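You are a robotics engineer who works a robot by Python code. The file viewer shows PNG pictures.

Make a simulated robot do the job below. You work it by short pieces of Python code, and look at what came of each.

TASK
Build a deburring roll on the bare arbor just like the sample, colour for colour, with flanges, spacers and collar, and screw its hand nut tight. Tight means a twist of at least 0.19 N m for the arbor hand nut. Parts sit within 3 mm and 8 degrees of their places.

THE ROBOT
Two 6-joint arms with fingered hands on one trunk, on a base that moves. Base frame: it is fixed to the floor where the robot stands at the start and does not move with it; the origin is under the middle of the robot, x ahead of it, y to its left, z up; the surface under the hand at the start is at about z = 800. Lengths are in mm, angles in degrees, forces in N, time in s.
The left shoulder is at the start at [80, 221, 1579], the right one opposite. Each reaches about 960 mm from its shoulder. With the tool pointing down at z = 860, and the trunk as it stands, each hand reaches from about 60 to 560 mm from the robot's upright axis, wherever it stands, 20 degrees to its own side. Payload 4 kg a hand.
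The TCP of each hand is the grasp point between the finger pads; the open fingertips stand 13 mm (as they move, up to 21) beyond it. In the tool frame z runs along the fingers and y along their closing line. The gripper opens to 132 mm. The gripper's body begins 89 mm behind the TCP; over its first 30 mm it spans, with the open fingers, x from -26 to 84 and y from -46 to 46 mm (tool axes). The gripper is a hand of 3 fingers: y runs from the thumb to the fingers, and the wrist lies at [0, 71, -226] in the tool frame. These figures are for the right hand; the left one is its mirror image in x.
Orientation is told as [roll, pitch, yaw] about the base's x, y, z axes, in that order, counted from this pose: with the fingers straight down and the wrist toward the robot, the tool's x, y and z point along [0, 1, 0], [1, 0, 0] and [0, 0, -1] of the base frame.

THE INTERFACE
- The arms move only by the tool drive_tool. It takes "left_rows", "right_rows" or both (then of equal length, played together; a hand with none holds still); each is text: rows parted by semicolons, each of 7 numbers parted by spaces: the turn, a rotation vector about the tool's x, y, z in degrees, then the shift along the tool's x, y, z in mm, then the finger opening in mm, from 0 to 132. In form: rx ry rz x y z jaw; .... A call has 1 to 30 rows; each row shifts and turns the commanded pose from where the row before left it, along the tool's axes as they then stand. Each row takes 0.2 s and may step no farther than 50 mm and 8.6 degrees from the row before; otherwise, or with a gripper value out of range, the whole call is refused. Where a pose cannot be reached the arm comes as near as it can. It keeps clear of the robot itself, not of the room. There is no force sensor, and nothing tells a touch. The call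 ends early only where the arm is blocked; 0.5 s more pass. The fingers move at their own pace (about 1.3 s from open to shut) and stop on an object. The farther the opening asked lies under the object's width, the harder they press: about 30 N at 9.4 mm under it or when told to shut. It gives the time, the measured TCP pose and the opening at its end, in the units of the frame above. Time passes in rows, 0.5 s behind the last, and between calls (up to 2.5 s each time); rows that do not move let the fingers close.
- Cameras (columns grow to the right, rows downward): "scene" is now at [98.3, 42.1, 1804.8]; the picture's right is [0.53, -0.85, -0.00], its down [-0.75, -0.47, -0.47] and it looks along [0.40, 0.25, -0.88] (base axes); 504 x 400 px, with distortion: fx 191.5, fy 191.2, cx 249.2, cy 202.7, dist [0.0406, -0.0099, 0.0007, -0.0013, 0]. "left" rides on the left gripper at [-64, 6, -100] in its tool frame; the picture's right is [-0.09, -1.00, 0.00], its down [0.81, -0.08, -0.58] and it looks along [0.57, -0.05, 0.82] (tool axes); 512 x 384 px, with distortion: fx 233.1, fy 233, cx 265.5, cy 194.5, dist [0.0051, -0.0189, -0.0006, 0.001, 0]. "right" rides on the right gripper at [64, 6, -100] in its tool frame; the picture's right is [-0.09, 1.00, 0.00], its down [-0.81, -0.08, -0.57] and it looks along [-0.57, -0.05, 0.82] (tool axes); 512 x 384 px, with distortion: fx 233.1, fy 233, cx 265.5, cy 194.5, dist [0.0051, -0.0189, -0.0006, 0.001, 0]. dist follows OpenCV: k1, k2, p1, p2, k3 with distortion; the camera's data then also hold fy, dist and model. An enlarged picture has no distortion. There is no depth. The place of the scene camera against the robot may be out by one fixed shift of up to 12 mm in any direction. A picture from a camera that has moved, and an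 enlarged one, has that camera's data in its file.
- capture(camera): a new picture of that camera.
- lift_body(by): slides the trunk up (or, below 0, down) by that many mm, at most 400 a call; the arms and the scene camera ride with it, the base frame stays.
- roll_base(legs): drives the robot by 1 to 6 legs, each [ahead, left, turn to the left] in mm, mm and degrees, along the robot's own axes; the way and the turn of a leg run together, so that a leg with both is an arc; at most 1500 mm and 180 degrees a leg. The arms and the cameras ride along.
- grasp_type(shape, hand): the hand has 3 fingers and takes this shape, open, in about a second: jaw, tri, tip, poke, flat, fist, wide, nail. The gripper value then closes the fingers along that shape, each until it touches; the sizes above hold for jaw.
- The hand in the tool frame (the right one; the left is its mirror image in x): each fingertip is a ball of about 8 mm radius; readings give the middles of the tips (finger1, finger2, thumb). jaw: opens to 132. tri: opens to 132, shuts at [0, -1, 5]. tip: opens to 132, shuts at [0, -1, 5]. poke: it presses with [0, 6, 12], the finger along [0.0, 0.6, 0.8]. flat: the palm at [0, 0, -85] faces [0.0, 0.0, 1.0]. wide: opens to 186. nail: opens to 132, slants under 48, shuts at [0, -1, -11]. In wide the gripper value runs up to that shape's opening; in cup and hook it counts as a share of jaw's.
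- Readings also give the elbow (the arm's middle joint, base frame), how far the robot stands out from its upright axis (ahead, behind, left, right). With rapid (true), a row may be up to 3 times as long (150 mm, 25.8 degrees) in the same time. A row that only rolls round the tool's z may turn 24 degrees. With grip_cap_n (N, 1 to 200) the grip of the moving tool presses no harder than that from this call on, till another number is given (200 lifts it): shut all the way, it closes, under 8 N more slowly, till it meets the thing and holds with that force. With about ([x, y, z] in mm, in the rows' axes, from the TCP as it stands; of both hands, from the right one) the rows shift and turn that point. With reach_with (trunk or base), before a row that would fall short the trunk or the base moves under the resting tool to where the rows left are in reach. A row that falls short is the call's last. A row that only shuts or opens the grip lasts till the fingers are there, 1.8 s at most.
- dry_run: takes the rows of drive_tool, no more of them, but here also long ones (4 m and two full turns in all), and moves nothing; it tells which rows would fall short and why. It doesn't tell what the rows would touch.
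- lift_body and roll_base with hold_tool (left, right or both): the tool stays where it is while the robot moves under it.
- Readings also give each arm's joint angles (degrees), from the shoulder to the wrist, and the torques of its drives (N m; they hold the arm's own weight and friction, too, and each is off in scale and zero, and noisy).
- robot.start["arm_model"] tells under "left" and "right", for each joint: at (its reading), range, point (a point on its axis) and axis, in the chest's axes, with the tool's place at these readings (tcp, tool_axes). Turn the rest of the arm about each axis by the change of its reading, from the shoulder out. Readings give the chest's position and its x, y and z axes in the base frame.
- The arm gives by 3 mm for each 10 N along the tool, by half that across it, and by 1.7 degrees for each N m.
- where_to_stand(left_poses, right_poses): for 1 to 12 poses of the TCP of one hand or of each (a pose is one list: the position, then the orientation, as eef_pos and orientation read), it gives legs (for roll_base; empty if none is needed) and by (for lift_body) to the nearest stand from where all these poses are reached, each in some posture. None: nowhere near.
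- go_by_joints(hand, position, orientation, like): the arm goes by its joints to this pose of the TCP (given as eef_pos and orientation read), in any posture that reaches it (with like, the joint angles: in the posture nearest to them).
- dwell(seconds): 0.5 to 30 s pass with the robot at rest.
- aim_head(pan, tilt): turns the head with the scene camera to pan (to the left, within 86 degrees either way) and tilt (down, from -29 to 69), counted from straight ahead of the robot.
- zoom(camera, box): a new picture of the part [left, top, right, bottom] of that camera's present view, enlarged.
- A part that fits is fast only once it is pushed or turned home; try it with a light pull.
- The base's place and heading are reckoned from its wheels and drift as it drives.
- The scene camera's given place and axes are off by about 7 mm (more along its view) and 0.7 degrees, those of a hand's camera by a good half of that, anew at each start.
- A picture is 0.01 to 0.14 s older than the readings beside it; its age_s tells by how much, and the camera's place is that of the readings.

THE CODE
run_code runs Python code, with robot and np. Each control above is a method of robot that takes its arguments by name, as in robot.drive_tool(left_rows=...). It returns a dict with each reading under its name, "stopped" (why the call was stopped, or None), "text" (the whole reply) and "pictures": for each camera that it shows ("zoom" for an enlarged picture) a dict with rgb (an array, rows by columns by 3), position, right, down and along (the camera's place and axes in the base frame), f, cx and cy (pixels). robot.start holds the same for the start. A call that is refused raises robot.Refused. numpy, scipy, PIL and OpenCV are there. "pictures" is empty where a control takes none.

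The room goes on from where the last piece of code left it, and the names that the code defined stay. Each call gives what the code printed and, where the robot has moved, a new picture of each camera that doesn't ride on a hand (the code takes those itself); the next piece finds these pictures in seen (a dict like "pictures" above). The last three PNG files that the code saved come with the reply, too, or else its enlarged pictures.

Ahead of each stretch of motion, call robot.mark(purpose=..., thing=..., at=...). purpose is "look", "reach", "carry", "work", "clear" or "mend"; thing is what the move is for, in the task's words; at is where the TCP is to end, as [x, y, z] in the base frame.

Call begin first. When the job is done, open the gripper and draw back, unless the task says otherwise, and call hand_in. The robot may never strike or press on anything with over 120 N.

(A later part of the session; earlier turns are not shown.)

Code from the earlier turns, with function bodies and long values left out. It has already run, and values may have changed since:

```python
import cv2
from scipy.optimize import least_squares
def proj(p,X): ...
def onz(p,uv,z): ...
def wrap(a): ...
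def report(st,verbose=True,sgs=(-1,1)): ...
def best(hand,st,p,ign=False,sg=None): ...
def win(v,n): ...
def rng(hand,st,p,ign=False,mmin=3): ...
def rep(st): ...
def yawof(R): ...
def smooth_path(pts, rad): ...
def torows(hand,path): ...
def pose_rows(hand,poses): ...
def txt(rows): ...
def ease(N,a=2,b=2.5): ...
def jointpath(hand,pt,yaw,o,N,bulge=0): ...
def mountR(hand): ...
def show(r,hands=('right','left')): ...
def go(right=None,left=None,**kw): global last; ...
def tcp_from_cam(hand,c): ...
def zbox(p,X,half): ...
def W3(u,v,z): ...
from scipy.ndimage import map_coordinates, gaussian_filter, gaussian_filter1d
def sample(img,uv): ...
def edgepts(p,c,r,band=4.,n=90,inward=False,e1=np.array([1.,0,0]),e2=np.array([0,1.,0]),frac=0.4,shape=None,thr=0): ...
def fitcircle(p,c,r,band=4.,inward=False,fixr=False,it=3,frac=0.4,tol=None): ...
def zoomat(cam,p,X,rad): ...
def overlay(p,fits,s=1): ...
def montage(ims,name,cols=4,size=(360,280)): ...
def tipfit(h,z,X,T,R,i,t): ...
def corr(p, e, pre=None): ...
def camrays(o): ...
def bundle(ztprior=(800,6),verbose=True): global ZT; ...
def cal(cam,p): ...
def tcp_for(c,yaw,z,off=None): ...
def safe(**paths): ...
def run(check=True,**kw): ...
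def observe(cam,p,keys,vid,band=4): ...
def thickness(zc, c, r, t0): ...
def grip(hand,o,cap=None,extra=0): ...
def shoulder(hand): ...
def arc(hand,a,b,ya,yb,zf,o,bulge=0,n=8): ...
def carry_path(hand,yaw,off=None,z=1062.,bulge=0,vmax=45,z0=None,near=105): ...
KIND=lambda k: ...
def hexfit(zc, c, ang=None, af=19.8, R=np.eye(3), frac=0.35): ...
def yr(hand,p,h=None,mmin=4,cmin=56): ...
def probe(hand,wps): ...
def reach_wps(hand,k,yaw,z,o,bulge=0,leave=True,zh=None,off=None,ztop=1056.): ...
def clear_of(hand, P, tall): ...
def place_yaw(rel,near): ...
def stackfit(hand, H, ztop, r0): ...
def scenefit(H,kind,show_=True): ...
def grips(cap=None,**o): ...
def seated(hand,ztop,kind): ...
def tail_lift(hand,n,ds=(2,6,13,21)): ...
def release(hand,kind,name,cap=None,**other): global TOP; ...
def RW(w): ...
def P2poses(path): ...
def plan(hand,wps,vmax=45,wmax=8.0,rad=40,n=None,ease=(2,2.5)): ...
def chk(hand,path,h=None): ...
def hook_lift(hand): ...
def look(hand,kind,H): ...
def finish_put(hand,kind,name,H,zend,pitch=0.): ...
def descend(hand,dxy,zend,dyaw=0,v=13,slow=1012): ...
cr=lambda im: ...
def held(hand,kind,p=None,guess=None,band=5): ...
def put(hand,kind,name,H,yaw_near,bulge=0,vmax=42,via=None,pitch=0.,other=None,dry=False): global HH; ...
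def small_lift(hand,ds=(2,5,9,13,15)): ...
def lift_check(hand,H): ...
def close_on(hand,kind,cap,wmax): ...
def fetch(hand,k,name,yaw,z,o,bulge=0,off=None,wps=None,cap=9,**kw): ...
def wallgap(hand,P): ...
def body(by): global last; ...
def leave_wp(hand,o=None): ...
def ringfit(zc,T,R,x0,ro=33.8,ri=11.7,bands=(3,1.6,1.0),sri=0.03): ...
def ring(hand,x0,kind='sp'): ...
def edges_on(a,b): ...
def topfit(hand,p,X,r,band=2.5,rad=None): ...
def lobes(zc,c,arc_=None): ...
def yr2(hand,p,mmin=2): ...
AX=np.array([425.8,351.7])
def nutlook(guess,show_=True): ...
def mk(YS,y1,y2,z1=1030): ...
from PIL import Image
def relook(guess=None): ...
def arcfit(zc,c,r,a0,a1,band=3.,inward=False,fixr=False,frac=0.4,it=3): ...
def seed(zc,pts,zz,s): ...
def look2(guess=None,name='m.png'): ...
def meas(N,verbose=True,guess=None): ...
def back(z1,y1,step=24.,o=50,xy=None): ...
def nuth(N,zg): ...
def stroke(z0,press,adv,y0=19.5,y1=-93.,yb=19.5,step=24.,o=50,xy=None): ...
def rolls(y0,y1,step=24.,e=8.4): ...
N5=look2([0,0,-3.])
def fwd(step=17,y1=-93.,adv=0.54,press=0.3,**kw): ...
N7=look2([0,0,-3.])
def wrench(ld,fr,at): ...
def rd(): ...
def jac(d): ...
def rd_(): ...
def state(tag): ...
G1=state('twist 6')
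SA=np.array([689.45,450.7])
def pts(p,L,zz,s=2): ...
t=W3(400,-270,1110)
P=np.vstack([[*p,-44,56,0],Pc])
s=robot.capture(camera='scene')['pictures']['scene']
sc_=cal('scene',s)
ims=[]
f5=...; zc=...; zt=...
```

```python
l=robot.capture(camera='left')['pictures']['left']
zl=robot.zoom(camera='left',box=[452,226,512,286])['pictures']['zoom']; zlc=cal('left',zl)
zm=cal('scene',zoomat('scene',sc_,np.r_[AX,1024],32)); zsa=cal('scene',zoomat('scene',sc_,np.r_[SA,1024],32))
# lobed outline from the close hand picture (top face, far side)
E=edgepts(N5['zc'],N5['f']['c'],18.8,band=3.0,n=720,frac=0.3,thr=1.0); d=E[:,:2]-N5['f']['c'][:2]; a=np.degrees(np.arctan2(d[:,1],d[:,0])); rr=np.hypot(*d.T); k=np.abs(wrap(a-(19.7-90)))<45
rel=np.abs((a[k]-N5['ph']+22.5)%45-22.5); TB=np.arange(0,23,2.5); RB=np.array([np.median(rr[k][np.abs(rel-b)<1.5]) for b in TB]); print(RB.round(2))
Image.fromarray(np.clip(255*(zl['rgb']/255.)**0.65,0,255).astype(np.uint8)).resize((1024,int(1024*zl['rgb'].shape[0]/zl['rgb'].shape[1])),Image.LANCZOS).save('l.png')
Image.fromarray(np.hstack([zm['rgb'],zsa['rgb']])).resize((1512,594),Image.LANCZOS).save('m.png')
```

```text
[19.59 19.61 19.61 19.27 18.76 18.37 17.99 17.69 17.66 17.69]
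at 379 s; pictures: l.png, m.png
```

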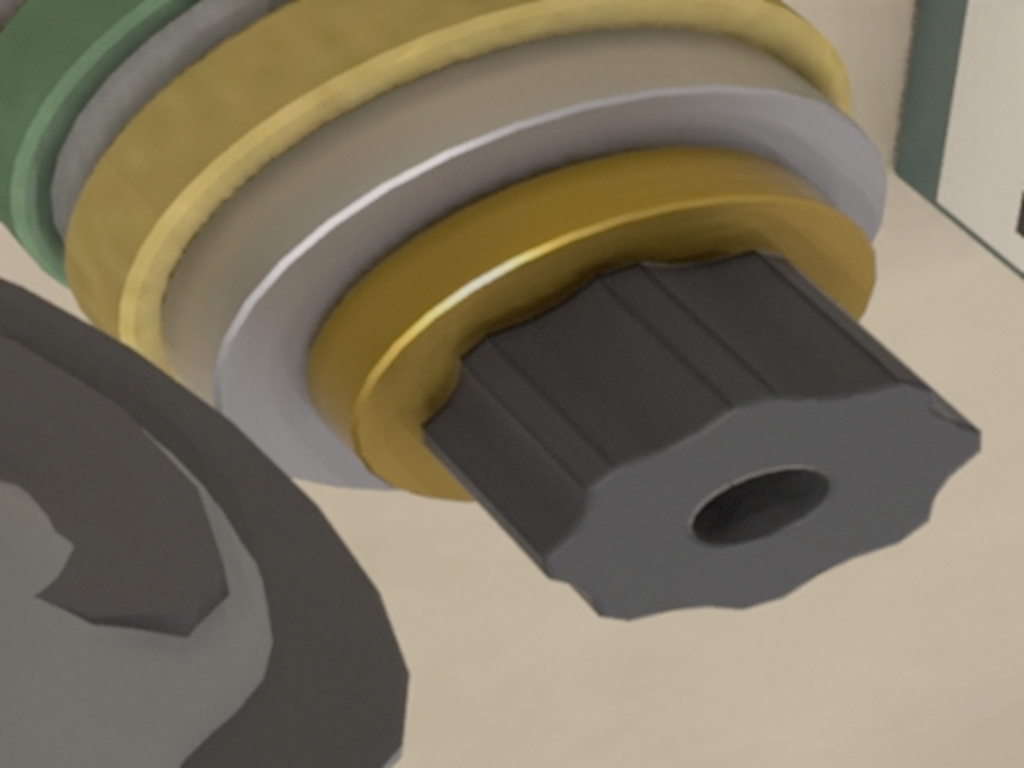

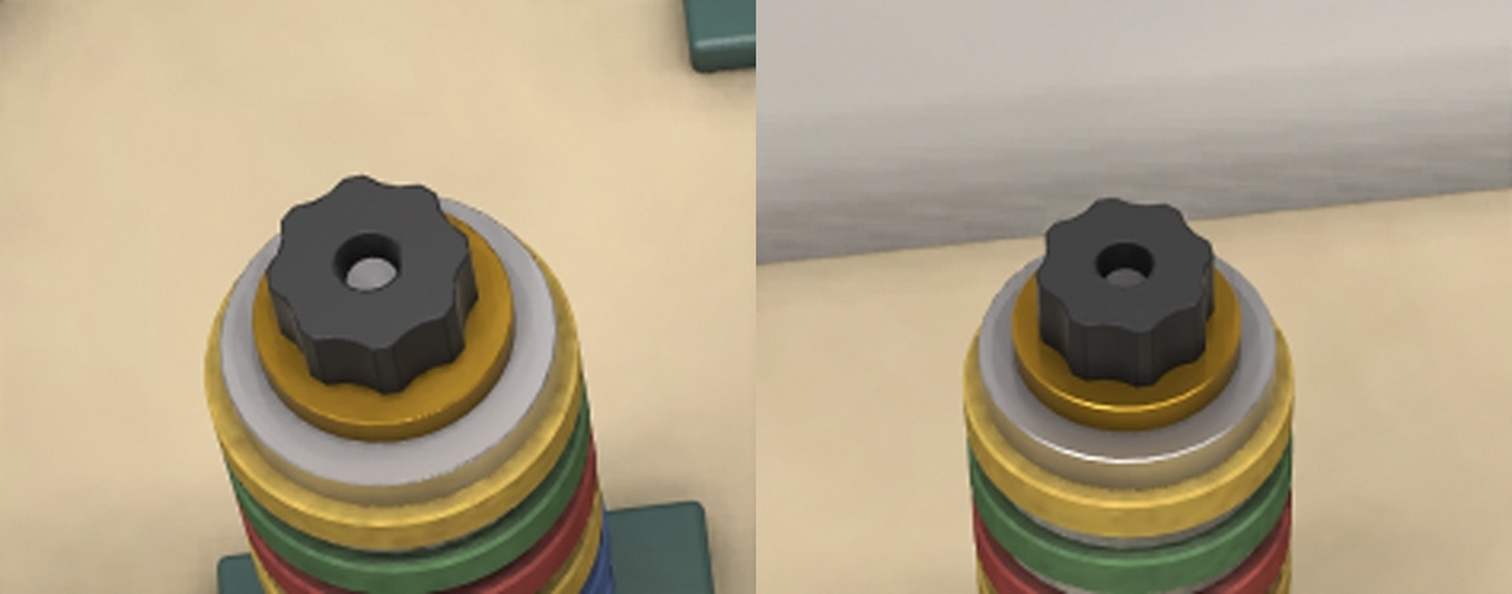

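```python
RBn=RB*20/19.6
def rl(a,ph): return np.interp(np.abs((a-ph+22.5)%45-22.5),TB,RBn)
def edge(zc,c,rf,angs,ch,sign,band=2.5):
    I=gaussian_filter(zc['rgb'].astype(float),(1,1,0)); C=I[...,0]-I[...,2] if ch=='o' else I.mean(2); out=[]
    s_=np.linspace(-band,band,101)
    for a in angs:
        u=np.array([np.cos(np.radians(a)),np.sin(np.radians(a)),0]); X=c+u*(rf(a)+s_)[:,None]; uv=proj(zc,X)
        from scipy.ndimage import map_coordinates
        v=map_coordinates(C,[uv[:,1],uv[:,0]],order=1); g=gaussian_filter1d(v,3,order=1)*sign; j=np.argmax(g)
        if 3<j<97: out.append(uv[j])
    return np.array(out)
def fit_(zc,uv,z,rf,c0,ph0=None):
    X=onz(zc,uv,z)
    def f(x):
        d=X[:,:2]-x[:2]; a=np.degrees(np.arctan2(d[:,1],d[:,0])); return np.hypot(*d.T)-(rf(a) if ph0 is None else rl(a,x[2]))
    q=least_squares(f,[*c0,ph0 or 0],loss='cauchy',f_scale=0.3); return q.x,np.median(np.abs(q.fun))
RES={}; ims=[]
for nm,zc,C,ph in(('mine-left',zlc,np.array([426.,351.3]),7),('mine-scene',zm,np.array([426.,351.5]),7),('sample',zsa,np.array([689.5,451.8]),8)):
    an=np.degrees(np.arctan2(*(zc['position'][:2]-C)[::-1])); o={}; pts_=[]
    c=C.copy()
    for it in range(3):
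        uv=edge(zc,np.r_[c,1011.5],lambda a:26.,an+np.arange(-80,81,2),'o',-1,4 if it==0 else 2); x,e=fit_(zc,uv,1011.5,lambda a:26.,c); c=x[:2]
    o['cfoot']=(c.copy(),1011.5); pts_.append(uv)
    c=C.copy()
    for it in range(3):
        uv=edge(zc,np.r_[c,1018],lambda a:25.8,an+np.r_[np.arange(-118,-95,1.5),np.arange(96,118,1.5)],'o',-1,3 if it==0 else 1.5); x,e=fit_(zc,uv,1018,lambda a:25.8,c)
    o['ctop_uv']=uv; pts_.append(uv)
    c=C.copy(); p_=ph
    for it in range(3):
        uv=edge(zc,np.r_[c,1020],lambda a:rl(a,p_),an+np.arange(-70,71,1.5),'o',1,4 if it==0 else 2); x,e=fit_(zc,uv,1020,None,c,p_); c=x[:2]; p_=x[2]
    o['nfoot']=(c.copy(),1020); pts_.append(uv)
    c=C.copy()
    for it in range(3):
        uv=edge(zc,np.r_[c,1038],lambda a:rl(a,p_),an+180+np.arange(-70,71,1.5),'l',1,4 if it==0 else 2); x,e=fit_(zc,uv,1038,None,c,p_); c=x[:2]; p_=x[2]
    o['ntop']=(c.copy(),1038); pts_.append(uv)
    RES[nm]=(zc,o); pos=zc['position']; u=(C-pos[:2])/np.linalg.norm(C-pos[:2]); tn=np.linalg.norm(C-pos[:2])/(pos[2]-1020)
    print(nm,{k:v[0].round(2) for k,v in o.items() if k!='ctop_uv'},'phase',round(p_,1))
    print('   if coaxial: nut foot - collar foot %.2f, nut top - collar foot %.2f'%(8.5+(o['nfoot'][0]-o['cfoot'][0])@u/tn,26.5+(o['ntop'][0]-o['cfoot'][0])@u/tn),' side',np.round([np.cross(u,o[k][0]-o['cfoot'][0]) for k in('nfoot','ntop')],2))
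    ims.append(cv2.resize(overlay(zc,[dict(uv=np.vstack(pts_),bad=[])],1),(504,396)))
Image.fromarray(np.hstack(ims)).save('m.png')
```

```text
mine-left {'cfoot': array([424.81, 352.42]), 'nfoot': array([425.3 , 352.26]), 'ntop': array([424.58, 352.35])} phase 7.1
   if coaxial: nut foot - collar foot 8.77, nut top - collar foot 26.40  side [ 0.01 -0.13]
mine-scene {'cfoot': array([426.55, 351.68]), 'nfoot': array([426.02, 352.01]), 'ntop': array([425.91, 351.84])} phase 7.4
   if coaxial: nut foot - collar foot 8.45, nut top - collar foot 26.10  side [0.63 0.62]
sample {'cfoot': array([689.71, 452.18]), 'nfoot': array([688.99, 451.52]), 'ntop': array([688.64, 451.21])} phase 8.8
   if coaxial: nut foot - collar foot 7.43, nut top - collar foot 24.92  side [0.   0.01]
at 379 s; pictures: m.png
```

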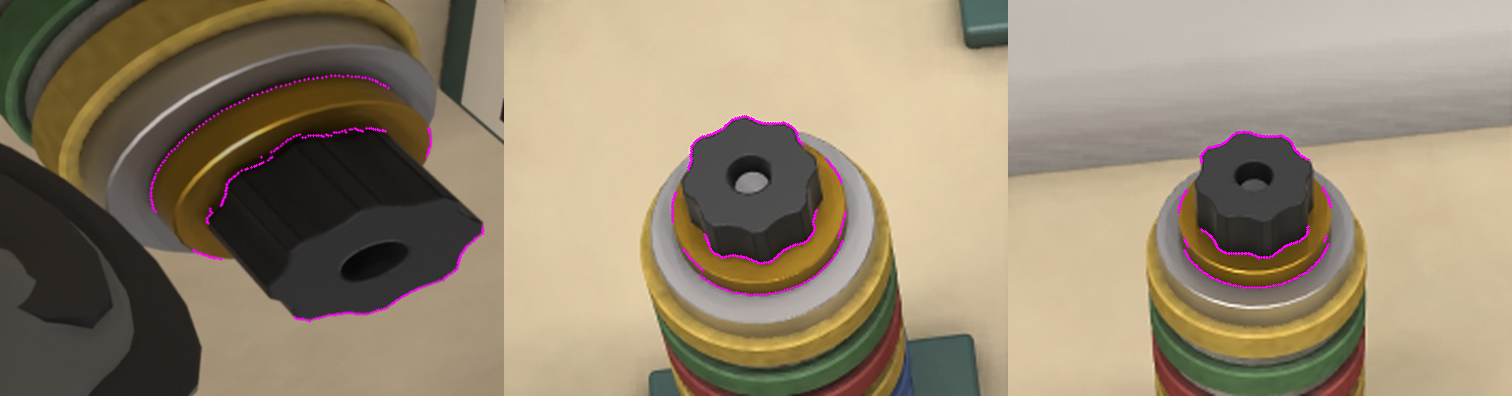

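```python
from scipy.ndimage import map_coordinates
def studdepth(zc,c,nm):
    f=fitcircle(zc,c,6.6,band=2,inward=True,it=4); c=f['c']; pos=zc['position']; an=np.degrees(np.arctan2(*(c[:2]-pos[:2])[::-1]))
    I=gaussian_filter(zc['rgb'].astype(float).mean(2),0.8); cc=c.copy(); cc[2]-=7; uv=[]
    for a in an+np.arange(-50,51,4):
        s_=np.linspace(2.8,7,85); X=cc+np.array([np.cos(np.radians(a)),np.sin(np.radians(a)),0])*s_[:,None]; q=proj(zc,X)
        g=-gaussian_filter1d(map_coordinates(I,[q[:,1],q[:,0]],order=1),2,order=1); uv.append(q[np.argmax(g)])
    uv=np.array(uv); out=[]
    for rt in(4.5,4.9):
        q=least_squares(lambda x:np.hypot(*(onz(zc,uv,c[2]-x[0])[:,:2]-c[:2]).T)-rt,[7.],loss='cauchy',f_scale=0.2); out.append((rt,q.x[0].round(2),np.median(np.abs(q.fun)).round(2)))
    print(nm,'bore r %.2f'%f['r'],out)
studdepth(G1[0]['zc'],G1[0]['f']['c'],'mine, hand camera'); studdepth(N7['zc'],N7['f']['c'],'mine, hand camera 2')
studdepth(zm,np.array([425.9,352,1038]),'mine, scene'); studdepth(zsa,np.array([688.7,451.2,1038]),'sample, scene')
```

```text
mine, hand camera bore r 6.73 [(4.5, np.float64(6.57), np.float64(0.06)), (4.9, np.float64(7.2), np.float64(0.05))]
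mine, hand camera 2 bore r 6.72 [(4.5, np.float64(6.65), np.float64(0.05)), (4.9, np.float64(7.3), np.float64(0.03))]
mine, scene bore r 6.42 [(4.5, np.float64(6.3), np.float64(0.03)), (4.9, np.float64(7.03), np.float64(0.06))]
sample, scene bore r 6.37 [(4.5, np.float64(6.19), np.float64(0.06)), (4.9, np.float64(6.69), np.float64(0.07))]
at 379 s; pictures: none, as the robot has not moved
```

Request:
hand_in()

```text
Handed in.
```

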